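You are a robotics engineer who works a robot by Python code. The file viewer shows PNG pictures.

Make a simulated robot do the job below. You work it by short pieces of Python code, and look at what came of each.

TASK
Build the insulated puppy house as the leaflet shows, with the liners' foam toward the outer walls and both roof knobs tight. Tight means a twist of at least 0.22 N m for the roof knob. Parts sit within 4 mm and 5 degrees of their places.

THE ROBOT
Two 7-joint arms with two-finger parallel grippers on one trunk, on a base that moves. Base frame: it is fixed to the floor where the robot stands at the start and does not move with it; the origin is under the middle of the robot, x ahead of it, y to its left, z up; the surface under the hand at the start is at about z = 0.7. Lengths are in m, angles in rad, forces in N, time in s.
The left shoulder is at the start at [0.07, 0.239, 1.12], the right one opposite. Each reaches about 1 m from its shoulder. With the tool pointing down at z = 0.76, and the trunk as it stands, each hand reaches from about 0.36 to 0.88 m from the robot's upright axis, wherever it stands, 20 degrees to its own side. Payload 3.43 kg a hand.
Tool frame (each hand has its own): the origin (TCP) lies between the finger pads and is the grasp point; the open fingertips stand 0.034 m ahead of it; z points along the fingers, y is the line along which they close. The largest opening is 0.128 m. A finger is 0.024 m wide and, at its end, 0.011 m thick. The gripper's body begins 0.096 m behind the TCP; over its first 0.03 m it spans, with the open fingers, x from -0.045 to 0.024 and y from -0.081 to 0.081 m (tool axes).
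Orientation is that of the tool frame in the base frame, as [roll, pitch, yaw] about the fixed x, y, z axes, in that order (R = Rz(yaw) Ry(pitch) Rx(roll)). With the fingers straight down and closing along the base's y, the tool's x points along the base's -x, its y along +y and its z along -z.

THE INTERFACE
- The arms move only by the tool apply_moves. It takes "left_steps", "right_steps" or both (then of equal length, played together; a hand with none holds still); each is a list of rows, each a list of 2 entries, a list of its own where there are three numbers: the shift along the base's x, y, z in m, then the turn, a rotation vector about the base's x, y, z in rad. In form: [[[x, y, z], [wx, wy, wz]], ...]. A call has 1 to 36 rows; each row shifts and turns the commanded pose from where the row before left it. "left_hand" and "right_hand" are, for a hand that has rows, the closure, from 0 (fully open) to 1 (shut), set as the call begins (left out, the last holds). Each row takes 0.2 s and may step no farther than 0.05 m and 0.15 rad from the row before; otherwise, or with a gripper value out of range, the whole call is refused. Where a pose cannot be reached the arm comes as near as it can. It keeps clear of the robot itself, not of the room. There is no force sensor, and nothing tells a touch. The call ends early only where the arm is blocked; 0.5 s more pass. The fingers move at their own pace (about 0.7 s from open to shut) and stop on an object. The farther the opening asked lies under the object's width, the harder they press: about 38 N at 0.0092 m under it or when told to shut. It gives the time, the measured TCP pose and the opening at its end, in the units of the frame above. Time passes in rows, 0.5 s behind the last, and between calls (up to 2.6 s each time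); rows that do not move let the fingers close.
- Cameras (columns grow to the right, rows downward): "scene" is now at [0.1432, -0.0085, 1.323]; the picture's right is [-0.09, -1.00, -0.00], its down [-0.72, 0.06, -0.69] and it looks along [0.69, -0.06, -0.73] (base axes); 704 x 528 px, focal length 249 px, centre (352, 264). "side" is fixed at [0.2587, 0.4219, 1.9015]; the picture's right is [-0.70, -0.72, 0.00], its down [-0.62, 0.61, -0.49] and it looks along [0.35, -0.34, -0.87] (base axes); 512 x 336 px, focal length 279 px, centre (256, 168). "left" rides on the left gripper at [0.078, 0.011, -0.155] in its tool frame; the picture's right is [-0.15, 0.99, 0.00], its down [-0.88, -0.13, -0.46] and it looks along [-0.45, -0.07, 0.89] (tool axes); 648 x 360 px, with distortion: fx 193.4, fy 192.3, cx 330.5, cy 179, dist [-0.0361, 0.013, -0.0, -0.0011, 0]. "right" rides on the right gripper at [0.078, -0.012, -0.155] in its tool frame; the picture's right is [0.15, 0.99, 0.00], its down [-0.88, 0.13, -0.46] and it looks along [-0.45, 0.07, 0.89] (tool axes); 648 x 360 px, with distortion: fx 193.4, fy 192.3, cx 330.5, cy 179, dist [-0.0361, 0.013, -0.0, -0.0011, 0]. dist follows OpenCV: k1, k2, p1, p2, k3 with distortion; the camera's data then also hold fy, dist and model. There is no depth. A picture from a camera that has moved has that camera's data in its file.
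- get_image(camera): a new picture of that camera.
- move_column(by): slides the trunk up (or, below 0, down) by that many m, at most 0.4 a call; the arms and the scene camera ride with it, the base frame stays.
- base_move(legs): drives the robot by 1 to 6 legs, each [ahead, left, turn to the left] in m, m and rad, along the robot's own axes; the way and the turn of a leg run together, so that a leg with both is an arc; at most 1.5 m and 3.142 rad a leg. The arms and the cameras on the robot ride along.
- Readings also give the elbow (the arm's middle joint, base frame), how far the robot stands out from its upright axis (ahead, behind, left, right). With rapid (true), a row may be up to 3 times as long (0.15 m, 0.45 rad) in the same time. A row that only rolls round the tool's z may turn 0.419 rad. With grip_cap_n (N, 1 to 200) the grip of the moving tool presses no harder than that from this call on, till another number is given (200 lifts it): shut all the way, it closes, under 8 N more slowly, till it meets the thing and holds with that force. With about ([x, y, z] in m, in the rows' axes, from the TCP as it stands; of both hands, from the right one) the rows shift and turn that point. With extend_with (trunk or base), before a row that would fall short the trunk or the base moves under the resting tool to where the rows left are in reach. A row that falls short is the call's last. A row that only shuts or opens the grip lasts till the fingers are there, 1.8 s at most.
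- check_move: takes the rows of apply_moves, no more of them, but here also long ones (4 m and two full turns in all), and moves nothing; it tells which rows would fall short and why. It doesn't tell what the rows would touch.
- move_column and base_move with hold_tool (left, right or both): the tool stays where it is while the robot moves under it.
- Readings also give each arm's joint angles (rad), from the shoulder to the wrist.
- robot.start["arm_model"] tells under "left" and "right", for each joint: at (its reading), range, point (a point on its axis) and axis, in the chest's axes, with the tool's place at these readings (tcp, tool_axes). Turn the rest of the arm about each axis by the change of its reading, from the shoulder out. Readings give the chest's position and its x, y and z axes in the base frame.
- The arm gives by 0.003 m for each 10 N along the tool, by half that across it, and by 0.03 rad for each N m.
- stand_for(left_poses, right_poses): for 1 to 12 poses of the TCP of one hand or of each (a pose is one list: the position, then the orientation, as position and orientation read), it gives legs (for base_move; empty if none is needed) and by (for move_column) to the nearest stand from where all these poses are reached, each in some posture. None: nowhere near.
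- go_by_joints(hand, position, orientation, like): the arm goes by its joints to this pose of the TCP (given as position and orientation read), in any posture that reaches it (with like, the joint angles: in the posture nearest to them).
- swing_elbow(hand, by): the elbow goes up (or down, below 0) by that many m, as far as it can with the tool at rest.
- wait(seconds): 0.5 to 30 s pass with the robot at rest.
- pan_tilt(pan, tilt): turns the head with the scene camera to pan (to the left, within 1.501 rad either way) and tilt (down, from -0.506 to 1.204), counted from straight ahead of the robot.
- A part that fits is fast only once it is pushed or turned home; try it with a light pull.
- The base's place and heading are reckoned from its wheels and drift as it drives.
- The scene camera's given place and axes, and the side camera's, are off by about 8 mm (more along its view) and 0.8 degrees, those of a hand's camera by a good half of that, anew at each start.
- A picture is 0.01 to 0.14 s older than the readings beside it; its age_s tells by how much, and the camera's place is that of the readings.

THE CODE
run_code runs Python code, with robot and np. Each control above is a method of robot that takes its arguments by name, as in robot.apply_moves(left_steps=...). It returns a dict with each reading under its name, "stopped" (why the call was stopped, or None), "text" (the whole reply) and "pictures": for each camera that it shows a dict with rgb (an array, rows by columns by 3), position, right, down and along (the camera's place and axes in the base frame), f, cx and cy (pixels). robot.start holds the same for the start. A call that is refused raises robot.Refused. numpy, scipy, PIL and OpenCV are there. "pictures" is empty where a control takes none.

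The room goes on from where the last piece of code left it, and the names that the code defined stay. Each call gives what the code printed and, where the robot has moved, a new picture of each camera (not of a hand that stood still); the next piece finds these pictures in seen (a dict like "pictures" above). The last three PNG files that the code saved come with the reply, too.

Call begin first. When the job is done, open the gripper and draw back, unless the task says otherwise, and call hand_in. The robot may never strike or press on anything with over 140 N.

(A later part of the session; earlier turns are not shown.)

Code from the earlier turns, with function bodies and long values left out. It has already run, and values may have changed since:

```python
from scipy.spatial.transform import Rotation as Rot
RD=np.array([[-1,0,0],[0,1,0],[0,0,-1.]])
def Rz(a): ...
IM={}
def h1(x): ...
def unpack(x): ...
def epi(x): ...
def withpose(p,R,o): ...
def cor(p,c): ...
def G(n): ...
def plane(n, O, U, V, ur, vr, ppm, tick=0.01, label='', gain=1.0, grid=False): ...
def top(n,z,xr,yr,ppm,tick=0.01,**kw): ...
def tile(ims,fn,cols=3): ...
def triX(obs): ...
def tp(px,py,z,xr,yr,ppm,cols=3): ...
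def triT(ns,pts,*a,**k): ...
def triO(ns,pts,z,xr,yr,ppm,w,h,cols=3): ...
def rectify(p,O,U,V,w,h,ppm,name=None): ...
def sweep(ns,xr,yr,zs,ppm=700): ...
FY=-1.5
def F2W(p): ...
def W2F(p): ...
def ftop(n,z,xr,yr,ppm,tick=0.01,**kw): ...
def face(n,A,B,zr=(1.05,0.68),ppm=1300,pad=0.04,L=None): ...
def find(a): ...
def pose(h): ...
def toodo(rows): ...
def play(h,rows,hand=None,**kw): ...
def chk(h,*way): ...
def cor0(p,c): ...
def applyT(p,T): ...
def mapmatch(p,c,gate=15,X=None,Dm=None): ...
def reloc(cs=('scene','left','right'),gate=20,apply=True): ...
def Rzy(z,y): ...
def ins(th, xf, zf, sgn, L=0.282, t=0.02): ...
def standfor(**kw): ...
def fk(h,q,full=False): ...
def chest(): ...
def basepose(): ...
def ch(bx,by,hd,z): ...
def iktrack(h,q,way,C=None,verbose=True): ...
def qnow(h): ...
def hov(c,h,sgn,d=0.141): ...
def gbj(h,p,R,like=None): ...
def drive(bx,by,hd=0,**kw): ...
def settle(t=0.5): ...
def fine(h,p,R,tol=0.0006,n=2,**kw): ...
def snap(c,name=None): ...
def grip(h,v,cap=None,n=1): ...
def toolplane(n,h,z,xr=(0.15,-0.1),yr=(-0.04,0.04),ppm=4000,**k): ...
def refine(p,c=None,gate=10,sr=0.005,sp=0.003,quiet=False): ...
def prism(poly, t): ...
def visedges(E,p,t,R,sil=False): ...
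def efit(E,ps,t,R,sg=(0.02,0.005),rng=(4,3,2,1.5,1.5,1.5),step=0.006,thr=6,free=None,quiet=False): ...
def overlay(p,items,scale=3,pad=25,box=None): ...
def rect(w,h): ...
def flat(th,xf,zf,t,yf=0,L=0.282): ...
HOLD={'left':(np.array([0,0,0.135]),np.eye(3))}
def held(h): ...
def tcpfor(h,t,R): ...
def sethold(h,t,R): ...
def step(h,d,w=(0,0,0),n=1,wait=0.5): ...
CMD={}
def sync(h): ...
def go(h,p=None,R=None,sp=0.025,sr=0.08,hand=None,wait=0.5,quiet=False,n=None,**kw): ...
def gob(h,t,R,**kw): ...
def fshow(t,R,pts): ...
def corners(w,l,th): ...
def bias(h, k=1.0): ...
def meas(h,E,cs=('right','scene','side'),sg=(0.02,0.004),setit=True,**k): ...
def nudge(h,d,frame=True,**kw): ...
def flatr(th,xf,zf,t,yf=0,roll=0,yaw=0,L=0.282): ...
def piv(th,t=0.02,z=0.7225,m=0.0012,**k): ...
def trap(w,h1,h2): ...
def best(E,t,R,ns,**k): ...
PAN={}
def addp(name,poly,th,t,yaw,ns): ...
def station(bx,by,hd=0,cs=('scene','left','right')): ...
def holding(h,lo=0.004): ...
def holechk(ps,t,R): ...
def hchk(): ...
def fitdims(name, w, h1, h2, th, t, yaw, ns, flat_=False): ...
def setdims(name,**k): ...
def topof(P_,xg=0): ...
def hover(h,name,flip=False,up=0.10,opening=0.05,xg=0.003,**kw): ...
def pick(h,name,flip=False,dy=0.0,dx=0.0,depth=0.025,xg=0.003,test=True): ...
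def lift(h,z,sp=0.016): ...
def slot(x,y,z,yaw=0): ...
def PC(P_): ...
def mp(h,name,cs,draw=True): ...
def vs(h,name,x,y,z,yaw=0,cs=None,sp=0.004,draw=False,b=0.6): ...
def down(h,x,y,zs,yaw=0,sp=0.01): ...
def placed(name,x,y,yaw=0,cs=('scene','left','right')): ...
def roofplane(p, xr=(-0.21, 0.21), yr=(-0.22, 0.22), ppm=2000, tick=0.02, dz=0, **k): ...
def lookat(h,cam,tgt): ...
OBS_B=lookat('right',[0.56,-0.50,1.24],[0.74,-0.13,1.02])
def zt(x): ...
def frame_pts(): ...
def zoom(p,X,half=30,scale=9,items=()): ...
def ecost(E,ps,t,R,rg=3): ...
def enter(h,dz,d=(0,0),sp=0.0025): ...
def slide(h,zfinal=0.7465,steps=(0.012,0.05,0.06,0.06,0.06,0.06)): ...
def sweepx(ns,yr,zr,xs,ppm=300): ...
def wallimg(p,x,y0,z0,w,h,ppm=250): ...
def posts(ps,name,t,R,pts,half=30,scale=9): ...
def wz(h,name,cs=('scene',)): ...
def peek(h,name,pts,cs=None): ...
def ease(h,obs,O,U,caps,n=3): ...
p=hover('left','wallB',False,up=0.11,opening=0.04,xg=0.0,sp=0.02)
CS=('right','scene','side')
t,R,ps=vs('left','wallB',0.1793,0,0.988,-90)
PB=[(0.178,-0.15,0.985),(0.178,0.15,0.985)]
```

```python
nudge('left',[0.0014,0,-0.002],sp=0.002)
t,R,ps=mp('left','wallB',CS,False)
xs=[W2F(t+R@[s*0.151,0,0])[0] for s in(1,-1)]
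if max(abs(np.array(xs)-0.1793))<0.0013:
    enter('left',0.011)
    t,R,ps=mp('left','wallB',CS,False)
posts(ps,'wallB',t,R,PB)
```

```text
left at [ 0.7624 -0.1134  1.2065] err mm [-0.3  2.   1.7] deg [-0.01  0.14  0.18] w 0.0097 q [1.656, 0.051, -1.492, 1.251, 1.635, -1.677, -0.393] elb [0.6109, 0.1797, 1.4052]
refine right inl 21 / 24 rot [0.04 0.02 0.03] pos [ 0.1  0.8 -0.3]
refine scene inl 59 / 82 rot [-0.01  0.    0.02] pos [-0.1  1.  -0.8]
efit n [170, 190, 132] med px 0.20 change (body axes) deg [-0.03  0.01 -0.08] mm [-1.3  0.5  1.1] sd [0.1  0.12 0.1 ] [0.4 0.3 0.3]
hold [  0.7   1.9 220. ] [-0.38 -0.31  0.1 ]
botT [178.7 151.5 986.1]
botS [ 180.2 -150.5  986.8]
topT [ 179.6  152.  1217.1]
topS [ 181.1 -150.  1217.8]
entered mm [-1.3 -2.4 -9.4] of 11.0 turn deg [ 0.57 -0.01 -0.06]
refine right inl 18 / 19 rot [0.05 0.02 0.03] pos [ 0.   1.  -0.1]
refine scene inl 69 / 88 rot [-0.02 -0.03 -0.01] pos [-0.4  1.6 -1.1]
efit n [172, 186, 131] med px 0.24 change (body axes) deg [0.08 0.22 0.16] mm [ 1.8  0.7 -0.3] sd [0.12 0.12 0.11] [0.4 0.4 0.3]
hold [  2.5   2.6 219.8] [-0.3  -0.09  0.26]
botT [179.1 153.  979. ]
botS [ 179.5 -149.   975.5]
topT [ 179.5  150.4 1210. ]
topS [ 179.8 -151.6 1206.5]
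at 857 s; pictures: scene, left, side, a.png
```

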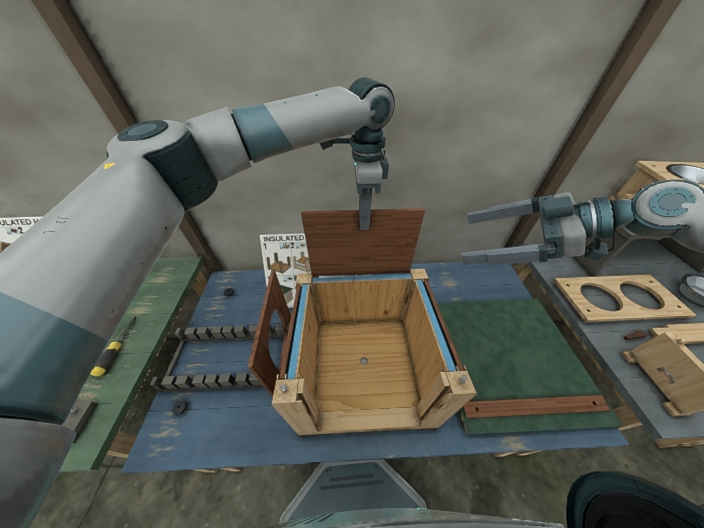

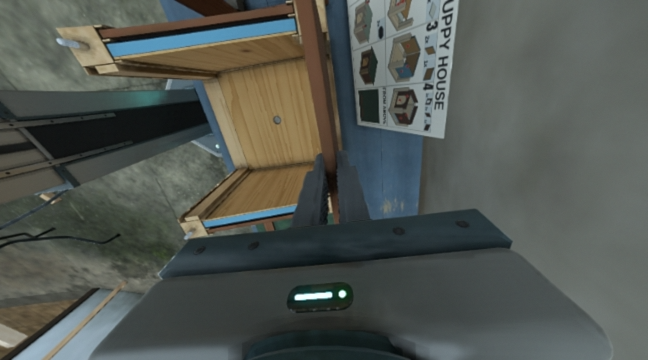

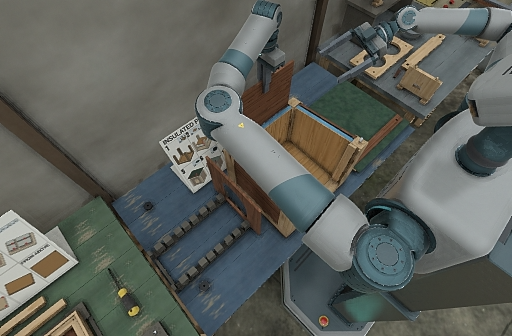

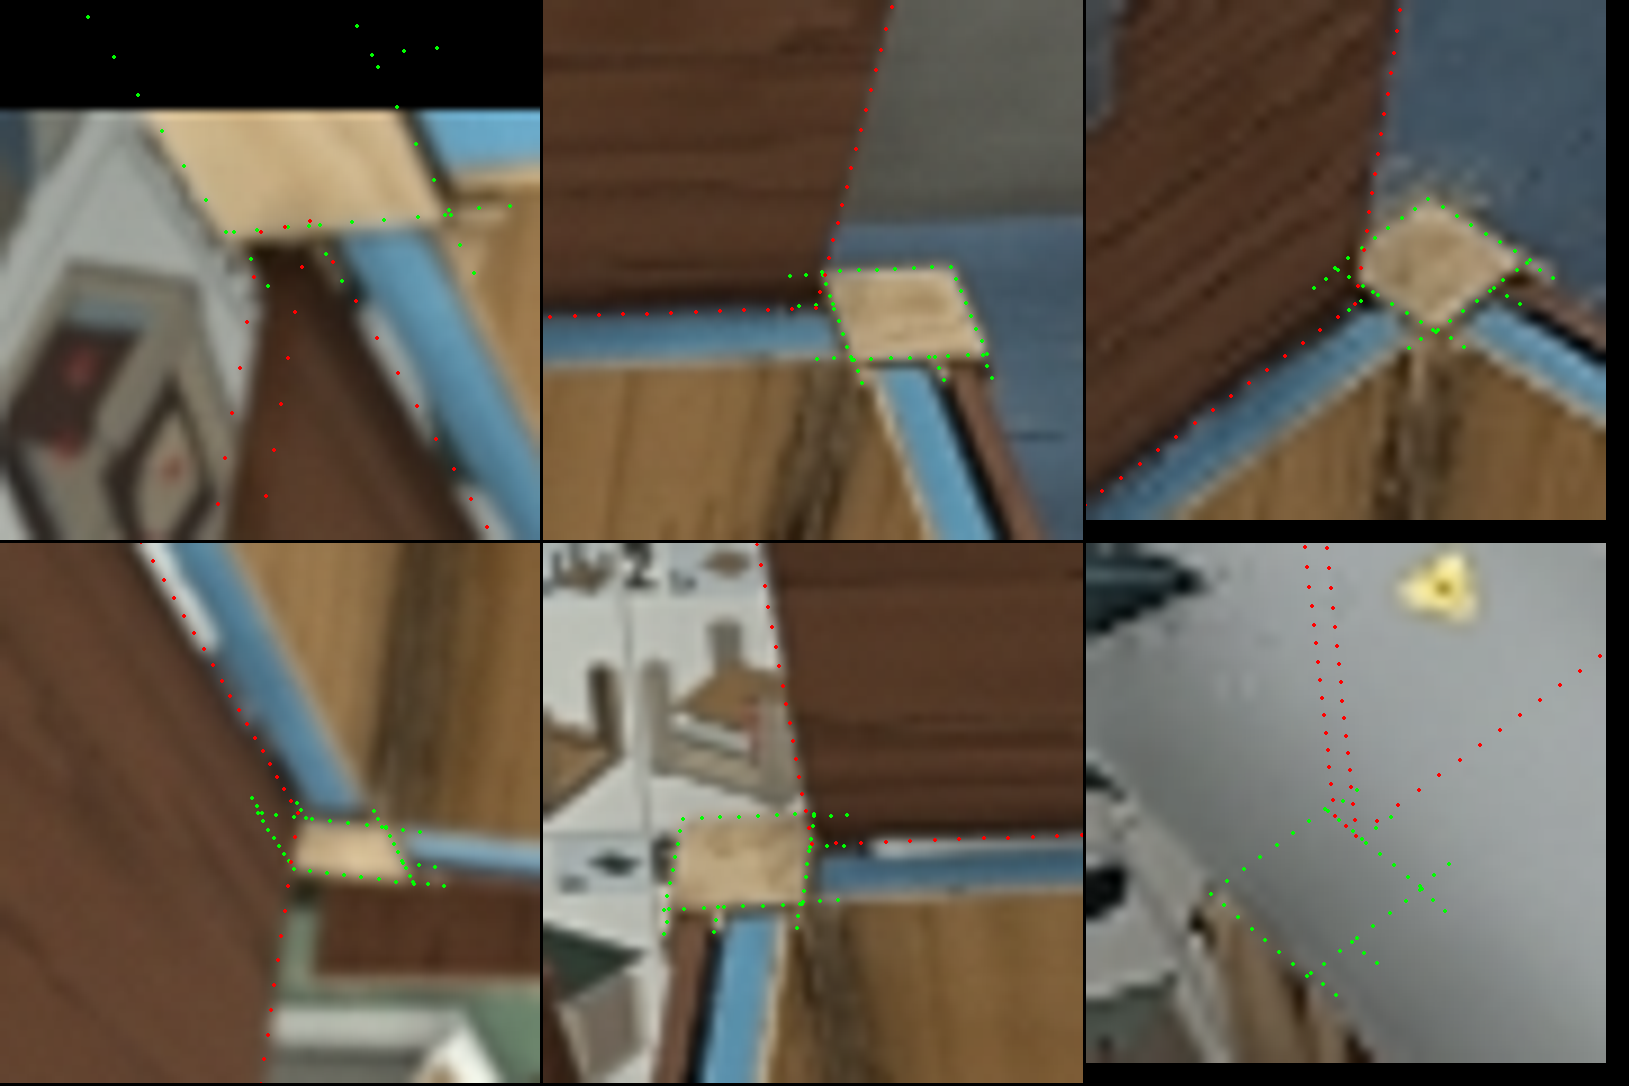

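```python
nudge('left',[0,0,0.007],sp=0.003,quiet=True)
nudge('left',[0,-0.0018,0],sp=0.002)
t,R,ps=mp('left','wallB',CS,False)
pl=refine(snap('left'))
posts(ps[:2]+[pl],'wallB',t,R,PB)
```

```text
left at [ 0.7616 -0.117   1.2007] err mm [-1.   0.2 -0.1] deg [0.17 0.13 0.13] w 0.0097 q [1.649, 0.045, -1.494, 1.25, 1.625, -1.677, -0.389] elb [0.6126, 0.178, 1.4049]
refine right inl 18 / 19 rot [0.05 0.03 0.02] pos [-0.1  0.7 -0.1]
refine scene inl 66 / 91 rot [-0.02 -0.05  0.02] pos [-0.7  1.  -1.4]
efit n [169, 168, 133] med px 0.23 change (body axes) deg [-0.17 -0.01 -0.11] mm [ 0.1 -0.5 -1.2] sd [0.11 0.13 0.1 ] [0.4 0.3 0.3]
hold [  2.6   2.1 218.6] [-0.47 -0.1   0.15]
botT [178.5 150.4 982.7]
botS [ 179.4 -151.6  981.4]
topT [ 179.   149.4 1213.7]
topS [ 180.  -152.6 1212.4]
refine left inl 83 / 104 rot [-0.06  0.03 -0.  ] pos [-1.   1.2 -0.2]
at 860 s; pictures: scene, left, side, a.png
```

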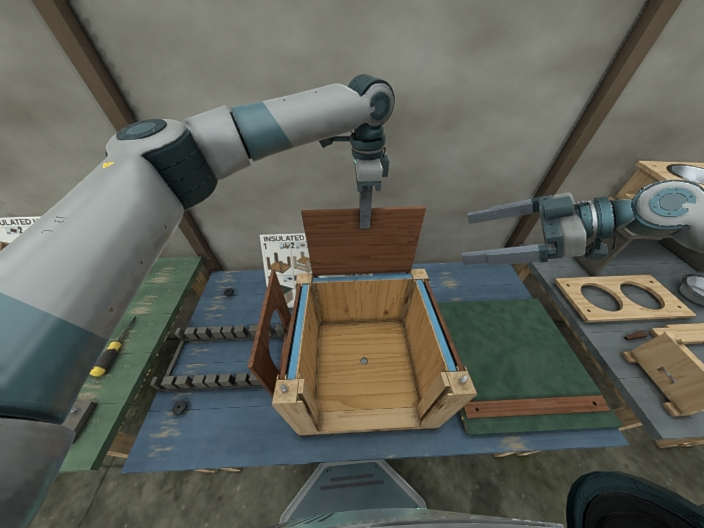

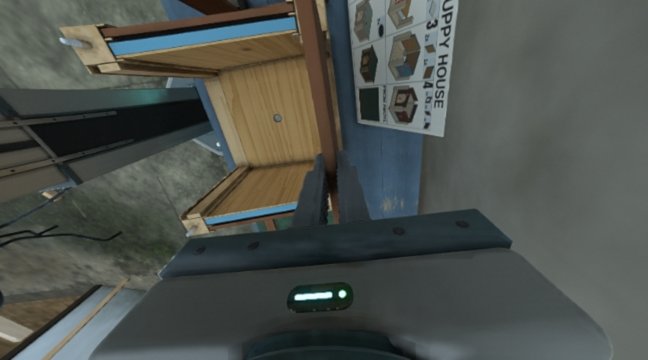

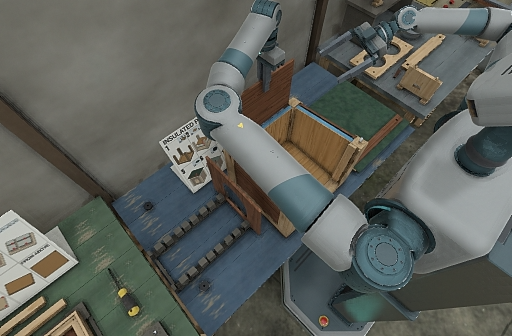

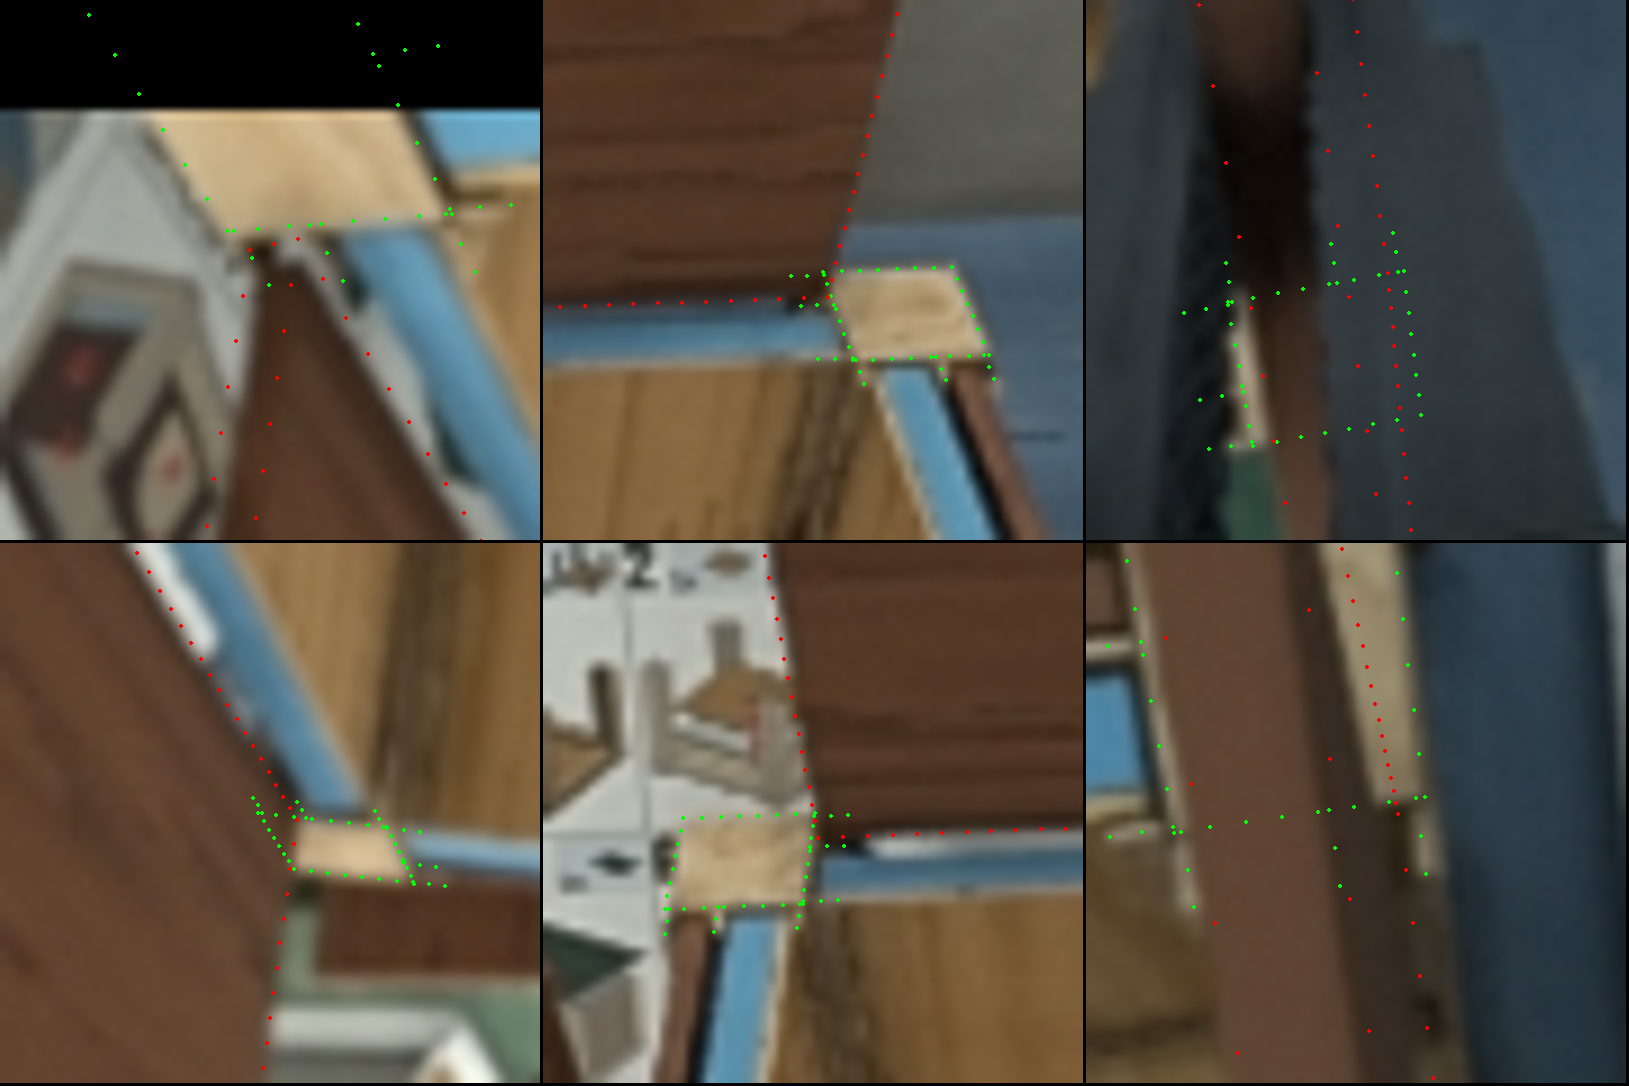

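```python
enter('left',0.008,d=(0.0003,0),sp=0.002)
t,R,ps=mp('left','wallB',CS,False)
pl=refine(snap('left'))
posts(ps[:2]+[pl],'wallB',t,R,PB)
```

```text
entered mm [ 1.4  1.7 -7.2] of 8.0 turn deg [-0.12 -0.17 -0.12]
refine right inl 17 / 18 rot [0.04 0.02 0.03] pos [-0.1  0.7 -0.1]
refine scene inl 65 / 89 rot [-0.02 -0.02  0.01] pos [-0.4  1.2 -0.9]
efit n [172, 202, 142] med px 0.26 change (body axes) deg [0.32 0.1  0.19] mm [-0.7 -1.2  0.8] sd [0.13 0.12 0.1 ] [0.4 0.4 0.3]
hold [  1.9   0.9 219.4] [-0.15  0.    0.34]
botT [180.2 150.9 974.7]
botS [ 179.5 -151.1  973.5]
topT [ 181.3  150.  1205.7]
topS [ 180.7 -152.  1204.5]
refine left inl 81 / 104 rot [-0.13  0.01  0.03] pos [-0.5  1.3  0.1]
at 863 s; pictures: scene, left, side, a.png
```

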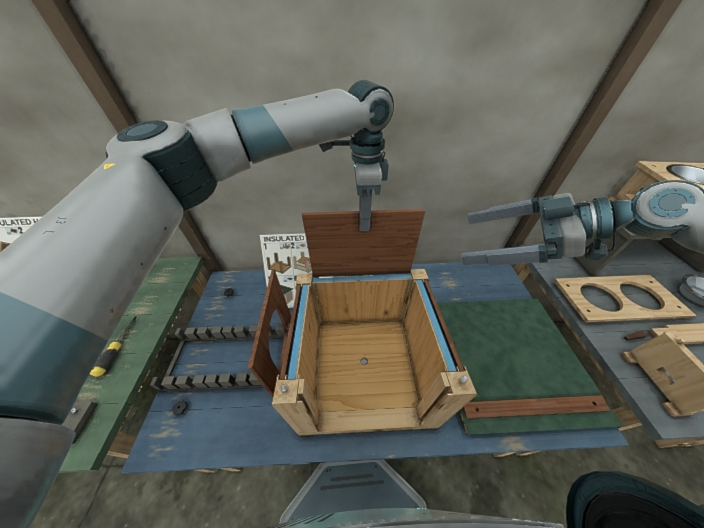

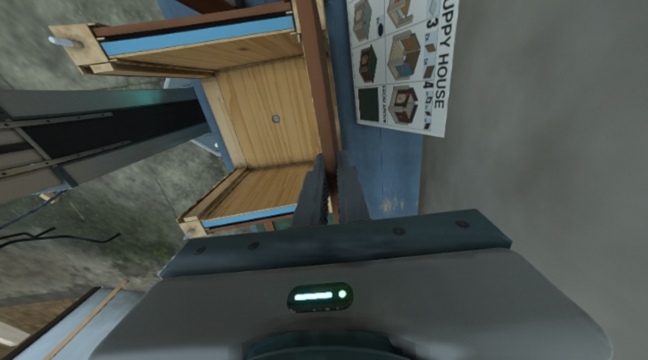

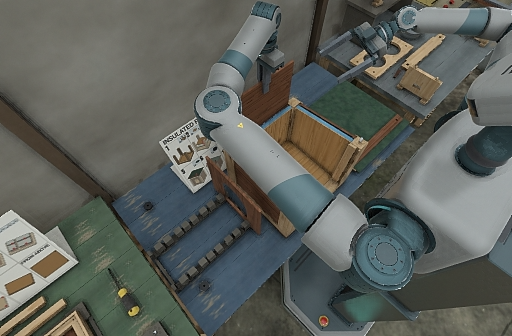

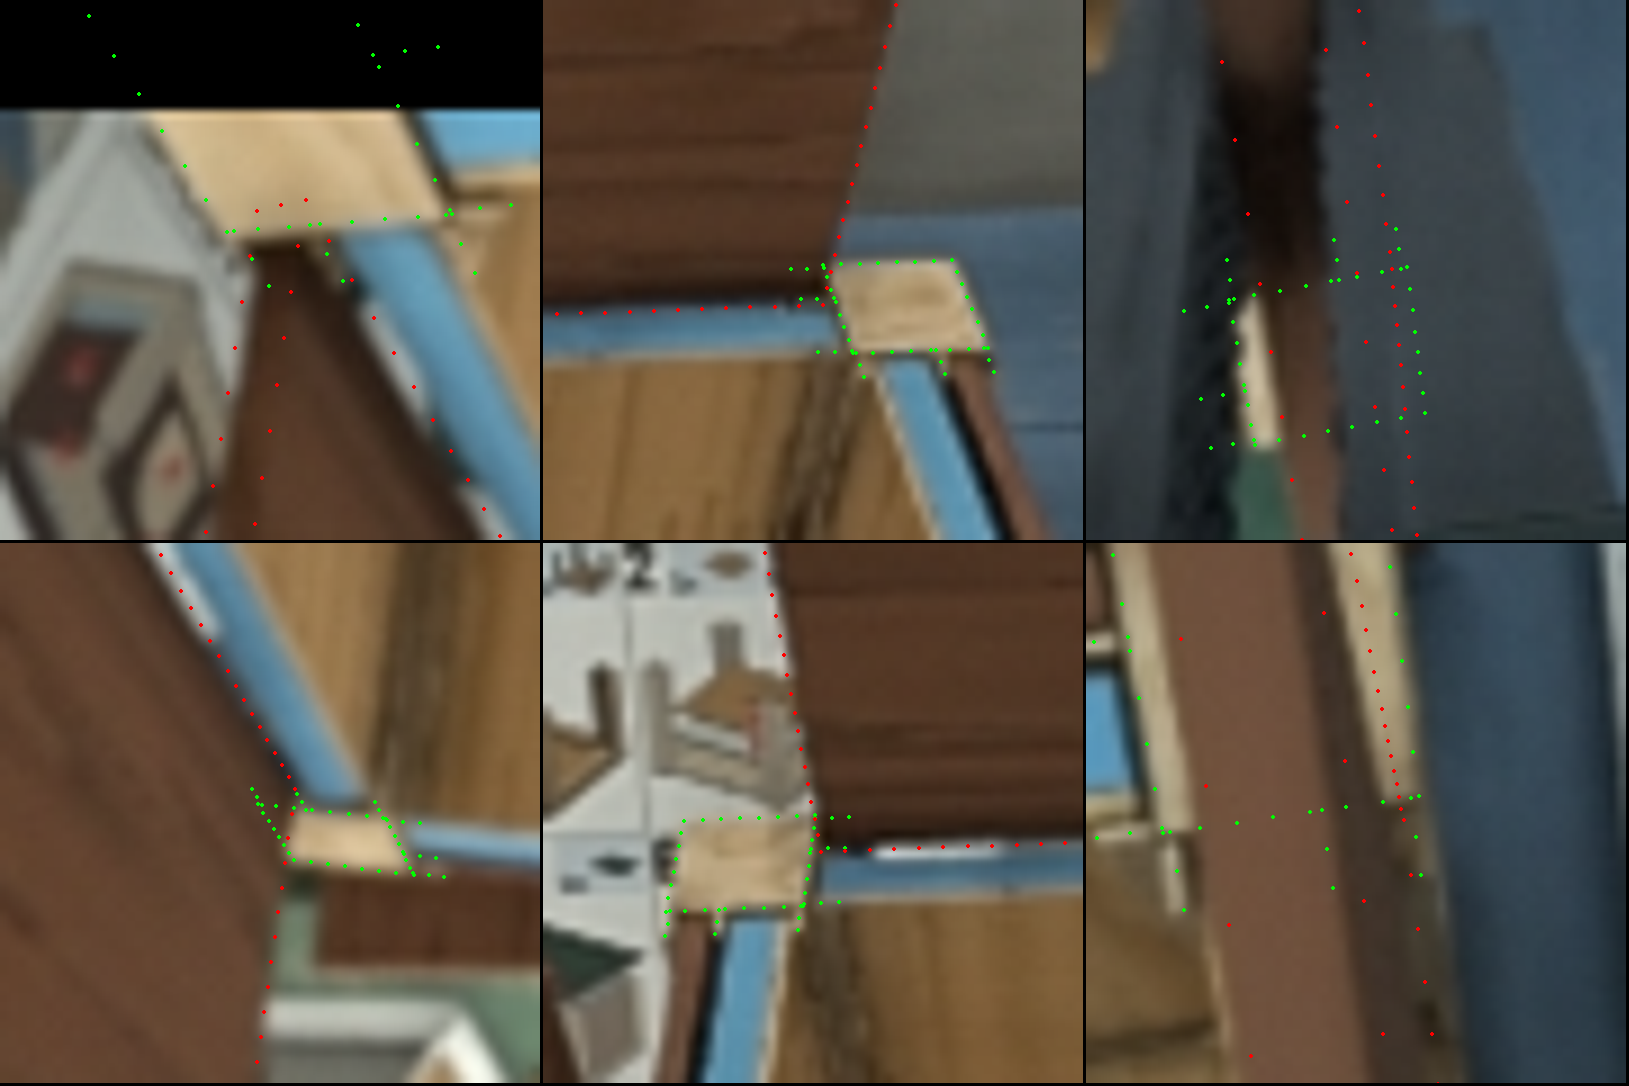

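```python
p0,R0=pose('left'); enter('left',0.010,d=(-0.0007,0),sp=0.0025); p1,R1=pose('left')
assert p0[2]-p1[2]>0.0075 and np.linalg.norm(Rot.from_matrix(R1@R0.T).as_rotvec(degrees=True))<0.55
slide('left',1.0195-HOLD['left'][0][2],steps=(0.012,0.05,0.06,0.06,0.06))
ease('left','right',F2W([0.1743,-0.08,0.9775]),Rz(FY)[:,1],[12,7,5.3,5.0,4.8,4.7]+list(np.arange(4.6,3.0,-0.05)),n=4)
```

```text
entered mm [ -1.8  -1.8 -10.2] of 10.0 turn deg [ 0.34 -0.24 -0.06]
left at [ 0.7619 -0.1155  1.1721] err mm [-0.3  1.7  1.3] deg [ 0.39 -0.22  0.12] w 0.0097 q [1.616, 0.047, -1.527, 1.265, 1.599, -1.637, -0.384] elb [0.6151, 0.1782, 1.3911]
left at [ 0.7621 -0.1161  1.1212] err mm [-0.1  1.1  0.4] deg [ 0.33 -0.21  0.12] w 0.0097 q [1.546, 0.051, -1.553, 1.272, 1.541, -1.585, -0.382] elb [0.6135, 0.1817, 1.3601]
left at [ 0.7619 -0.1158  1.0611] err mm [-0.3  1.4  0.3] deg [ 0.44 -0.22 -0.1 ] w 0.0097 q [1.484, 0.045, -1.621, 1.257, 1.501, -1.499, -0.387] elb [0.6142, 0.1811, 1.3269]
left at [ 0.7626 -0.117   1.0277] err mm [0.4 0.2 0.5] deg [ 0.28 -0.1   0.07] w 0.0097 q [1.435, 0.038, -1.637, 1.23, 1.466, -1.466, -0.401] elb [0.6105, 0.1753, 1.3073]
left at [ 0.7606 -0.1157  1.0203] err mm [-1.6  1.5  1.3] deg [ 0.27 -0.39 -0.11] w 0.0097 q [1.424, 0.038, -1.642, 1.23, 1.452, -1.456, -0.4] elb [0.6081, 0.1777, 1.3053]
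bottom z 0.8008987692518182
12.00 0.0098; 7.00 0.0098; 5.30 0.0098; 5.00 0.0098; 4.80 0.0098; 4.70 0.0103; 4.60 0.0103; 4.55 0.0103; 4.50 0.0103; 4.45 0.0103; 4.40 0.0103; 4.35 0.0103; 4.30 0.0103; 4.25 0.0103; 4.20 0.0103; 4.15 0.0103; 4.10 0.0103; 4.05 0.0103; 4.00 0.0103; 3.95 0.0103; 3.90 0.0103; 3.85 0.0103; 3.80 0.0103; 3.75 0.0103; 3.70 0.0103; 3.65 0.0103; 3.60 0.0103; 3.55 0.0103; 3.50 0.0103; 3.45 0.0103; 3.40 0.0103; 3.35 0.0103; 3.30 0.0103; 3.25 0.0103; 3.20 0.0103; 3.15 0.0103; 3.10 0.0103; 3.05 0.0103;
at 909 s; pictures: scene, left, side, a.png
```

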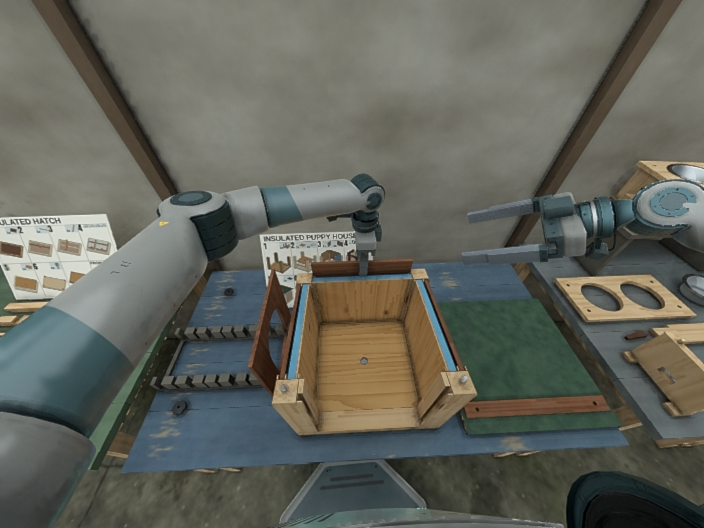

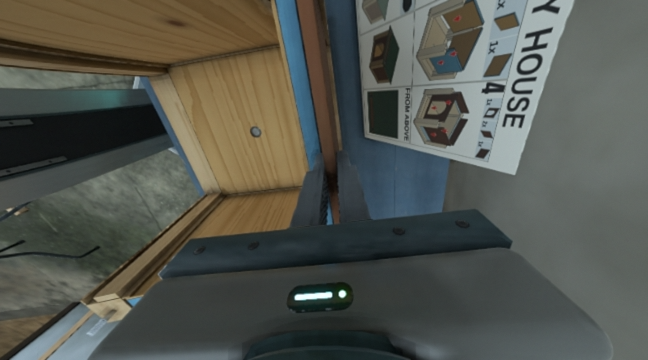

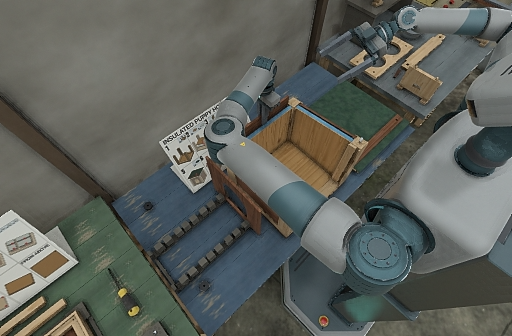

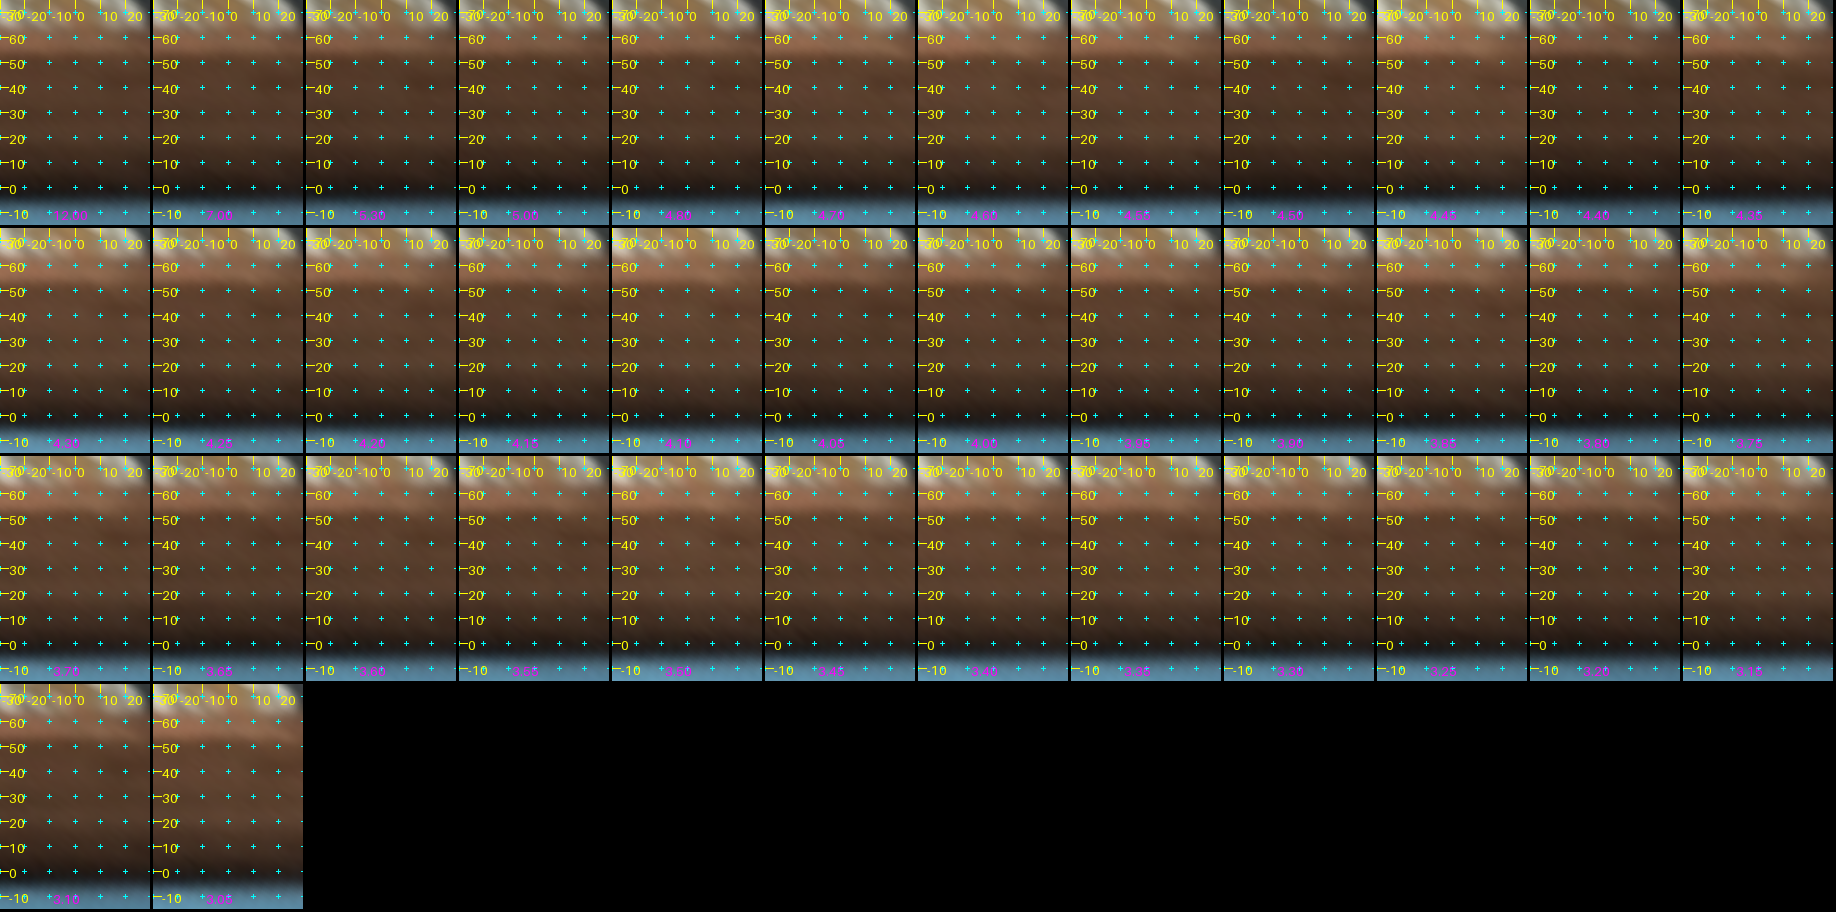

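```python
ease('left','right',F2W([0.1743,-0.08,0.9775]),Rz(FY)[:,1],list(np.arange(3.0,0.99,-0.06)),n=4)
```

```text
3.00 0.0103; 2.94 0.0103; 2.88 0.0103; 2.82 0.0103; 2.76 0.0103; 2.70 0.0103; 2.64 0.0103; 2.58 0.0103; 2.52 0.0103; 2.46 0.0103; 2.40 0.0103; 2.34 0.0103; 2.28 0.0103; 2.22 0.0103; 2.16 0.0103; 2.10 0.0103; 2.04 0.0103; 1.98 0.0103; 1.92 0.0103; 1.86 0.0103; 1.80 0.0103; 1.74 0.0104; 1.68 0.0103; 1.62 0.0097; 1.56 0.0001;
at 932 s; pictures: scene, left, side, a.png
```

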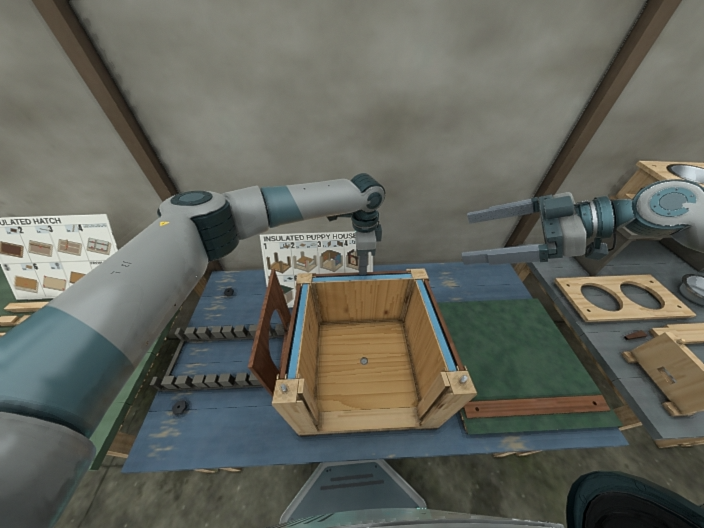

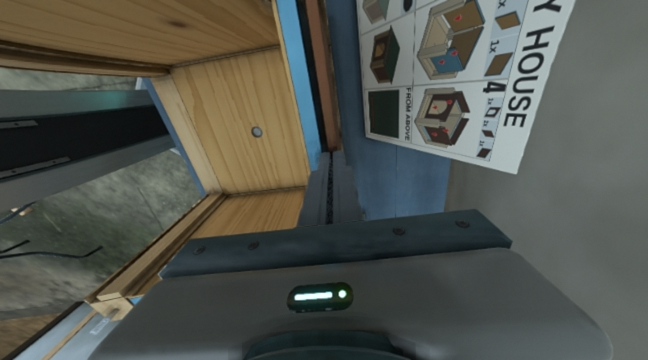

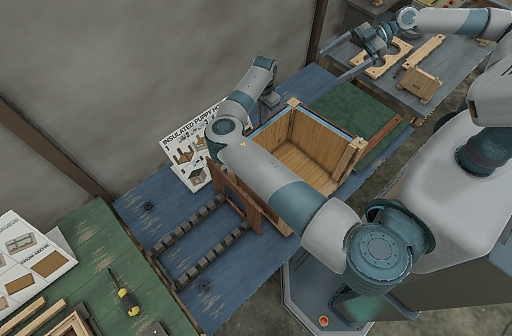

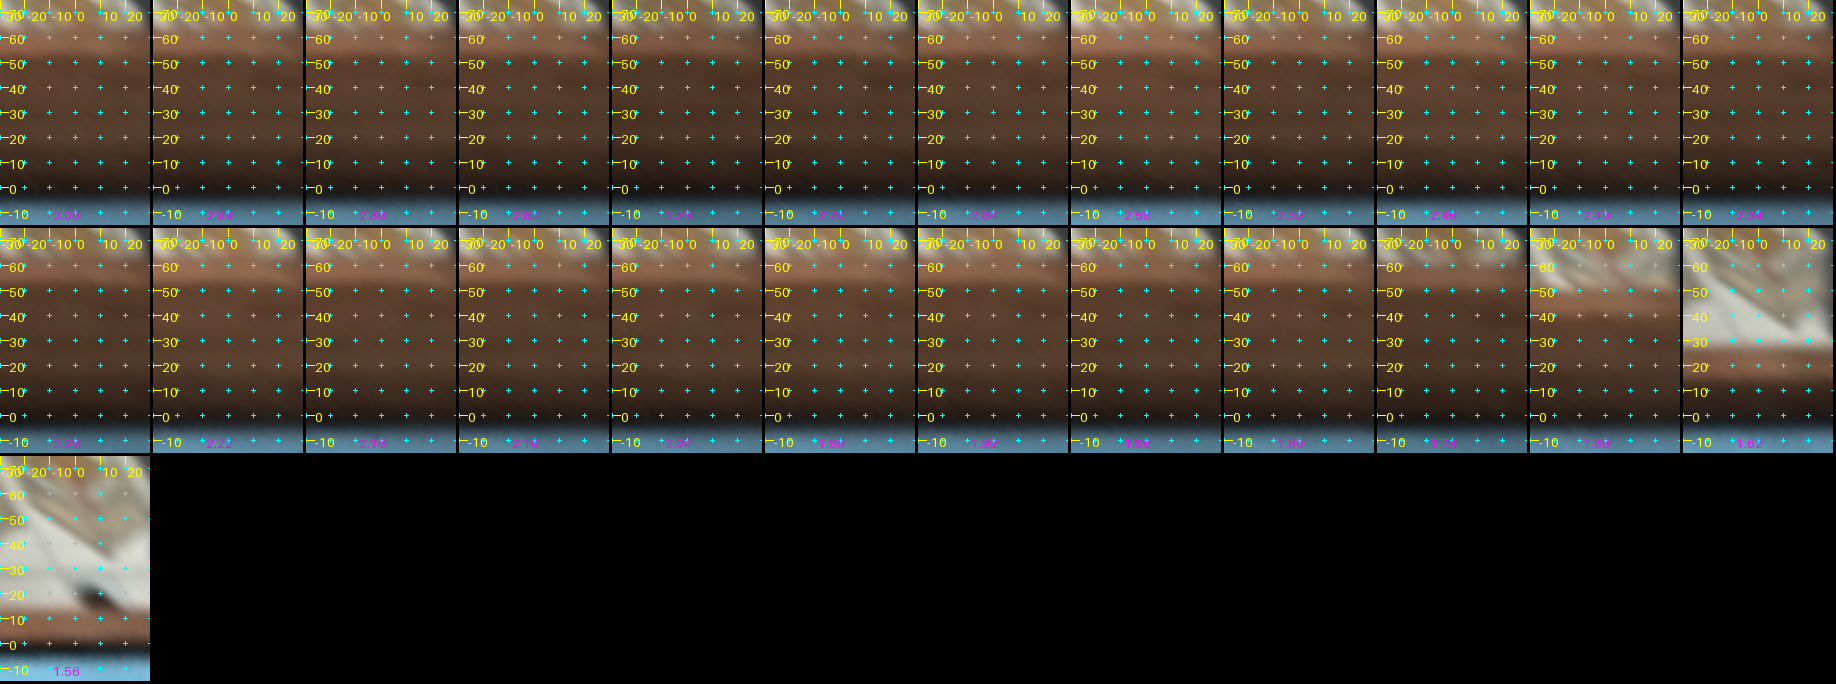

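```python
go('left',CMD['left'][0]+[0,0,0.13],sp=0.015,hand=1-0.04/0.128,grip_cap_n=200)
ps=placed('wallB',0.1793,0,-90)
OBS_D=lookat('right',[0.37,-0.56,1.27],[0.40,-0.15,1.04]);print(OBS_D)
for bx,by in((-0.06,-0.22),(-0.10,-0.15)):
    C=ch(bx,by,0,1.367);print(bx,by)
    iktrack('right',qnow('right'),[(OBS_B[0]+[bx-0.11,by+0.045,0],OBS_B[1]),OBS_D],C)
    iktrack('left',qnow('left'),[([0.5,0.05,1.34],RD),([0.4036,-0.103,1.34],Rz(-91.5)@RD),([0.4036,-0.103,1.0],Rz(-91.5)@RD)],C)
```

```text
left at [ 0.7607 -0.1146  1.1481] err mm [-1.5  2.6 -0.9] deg [ 0.33 -0.04  0.01] w 0.0399 q [1.593, 0.056, -1.539, 1.279, 1.583, -1.614, -0.38] elb [0.6148, 0.1863, 1.3725]
(array([ 0.3756, -0.3887,  1.2572]), array([[-0.0356, -0.9973,  0.0637],
       [-0.487 ,  0.073 ,  0.8704],
       [-0.8727, -0.    , -0.4883]]))
-0.06 -0.22
right [ 0.459 -0.518  1.231] err 0.000 q [ 1.39  1.48 -1.46  2.13  2.26 -0.63 -0.87] elbow [ 0.08 -0.88  1.36] wrist [ 0.37 -0.7   1.34]
right [ 0.376 -0.389  1.257] err 0.000 q [ 1.46  1.3  -1.43  2.32  2.23 -0.72 -0.77] elbow [ 0.16 -0.86  1.36] wrist [ 0.36 -0.59  1.37]
left [0.5  0.05 1.34] err 0.000 q [ 1.89  0.82 -1.45  1.8   1.87 -1.86  1.04] elbow [0.31 0.31 1.47] wrist [0.5  0.05 1.58]
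left [ 0.404 -0.103  1.34 ] err 0.000 q [ 1.81  0.55 -1.25  2.04  1.97 -1.86 -0.01] elbow [0.38 0.22 1.47] wrist [ 0.4  -0.1   1.58]
left [ 0.404 -0.103  1.   ] err 0.000 q [ 1.27  0.59 -1.6   2.14  1.26 -1.54 -0.04] elbow [0.37 0.23 1.26] wrist [ 0.4  -0.1   1.24]
-0.1 -0.15
right [ 0.419 -0.448  1.231] err 0.000 q [ 1.39  1.48 -1.46  2.13  2.26 -0.63 -0.87] elbow [ 0.04 -0.81  1.36] wrist [ 0.33 -0.63  1.34]
right [ 0.376 -0.389  1.257] err 0.000 q [ 1.43  1.36 -1.4   2.11  2.42 -0.9  -1.04] elbow [ 0.09 -0.8   1.36] wrist [ 0.36 -0.59  1.37]
left [0.5  0.05 1.34] err 0.000 q [ 1.87  0.63 -1.46  1.65  1.85 -1.83  1.07] elbow [0.32 0.32 1.48] wrist [0.5  0.05 1.58]
left [ 0.404 -0.103  1.34 ] err 0.000 q [ 1.8   0.37 -1.28  1.85  1.89 -1.86 -0.04] elbow [0.37 0.22 1.47] wrist [ 0.4  -0.1   1.58]
left [ 0.404 -0.103  1.   ] err 0.000 q [ 1.31  0.41 -1.62  1.94  1.29 -1.52 -0.05] elbow [0.36 0.23 1.26] wrist [ 0.4  -0.1   1.24]
at 935 s; pictures: scene, left, side, a.png
```

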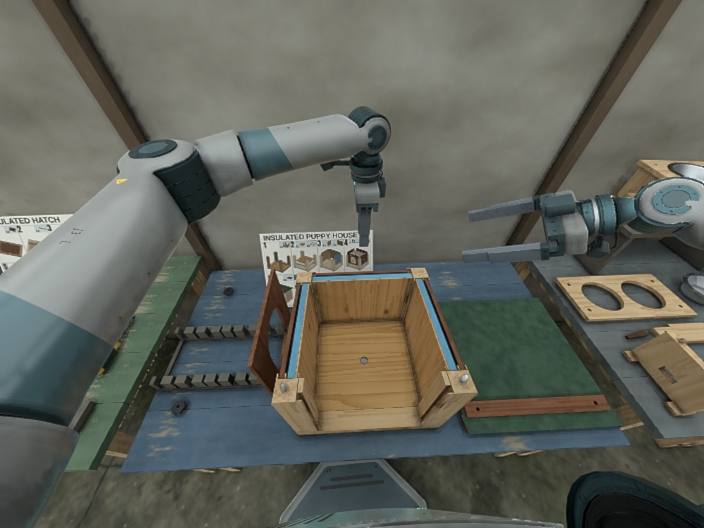

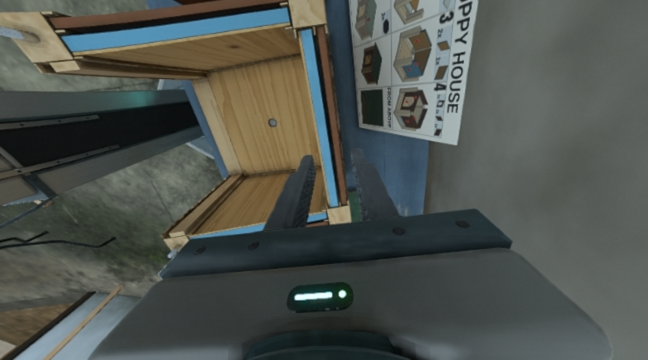

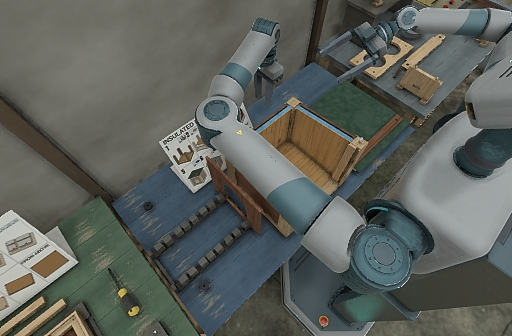

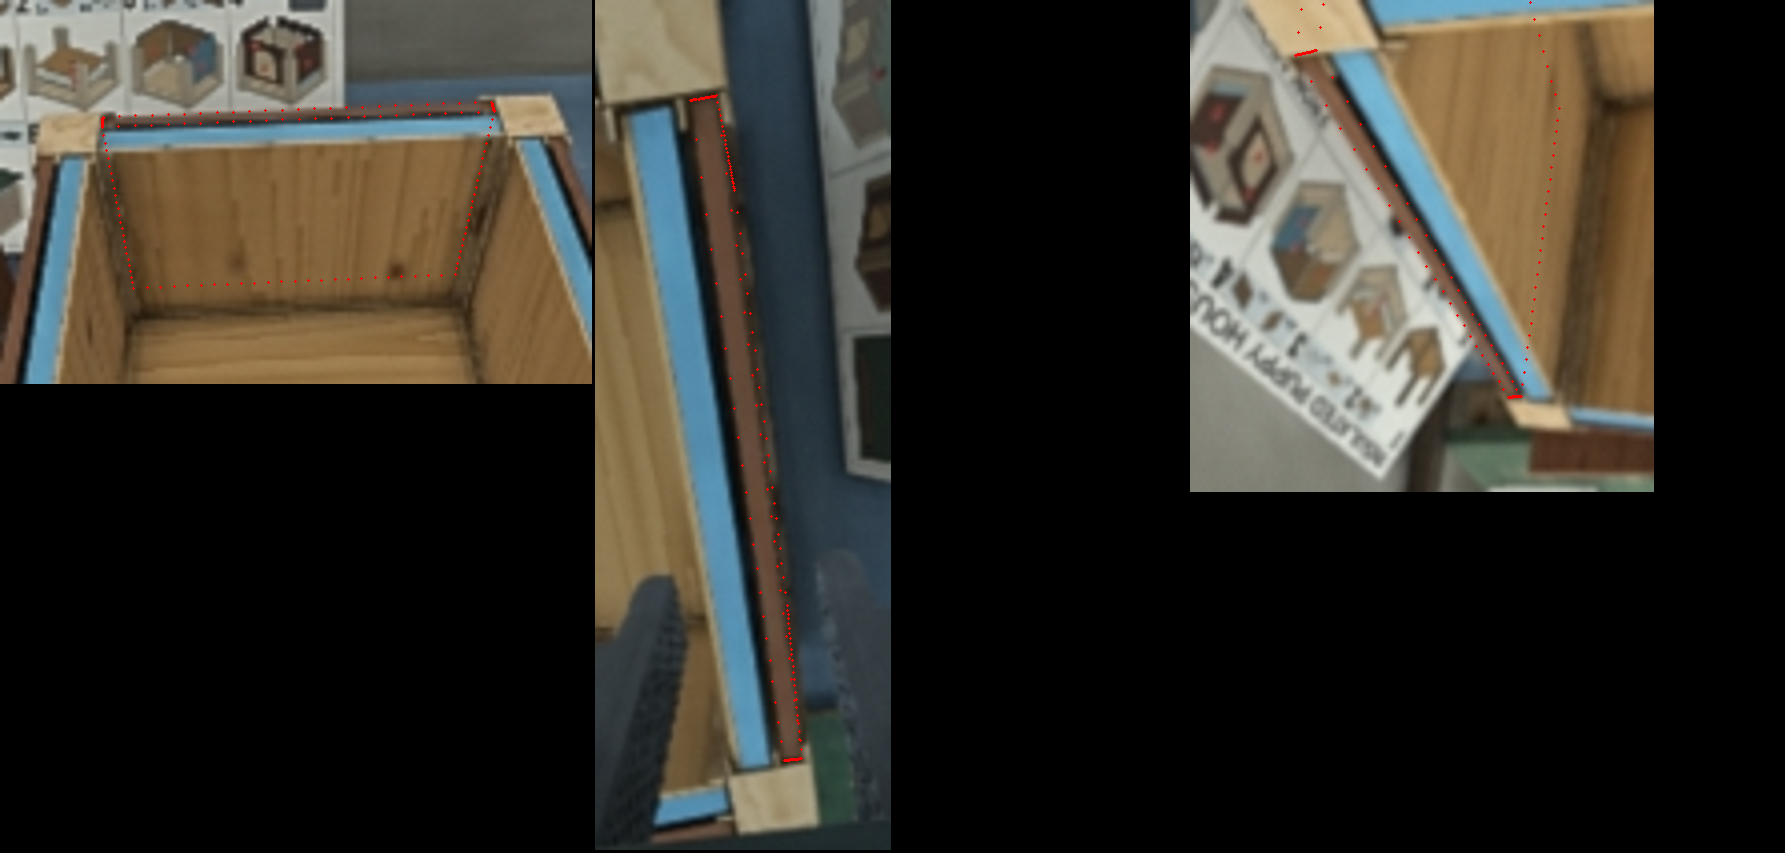

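```python
go('left',[0.68,0.12,1.16],Rz(-20)@RD,sp=0.025,sr=0.12,quiet=True,wait=0)
p=hover('left','door',False,up=0.11,opening=0.04,xg=0.0,sp=0.02)
```

```text
left at [0.6385 0.1647 1.1014] err mm [-1.1  0.8 -1.1] deg [0.1  0.17 0.16] w 0.0399 q [1.515, 0.782, -1.581, 2.056, 1.513, -1.546, 1.239] elb [0.5123, 0.4683, 1.3497]
at 942 s; pictures: scene, left, side, a.png
```

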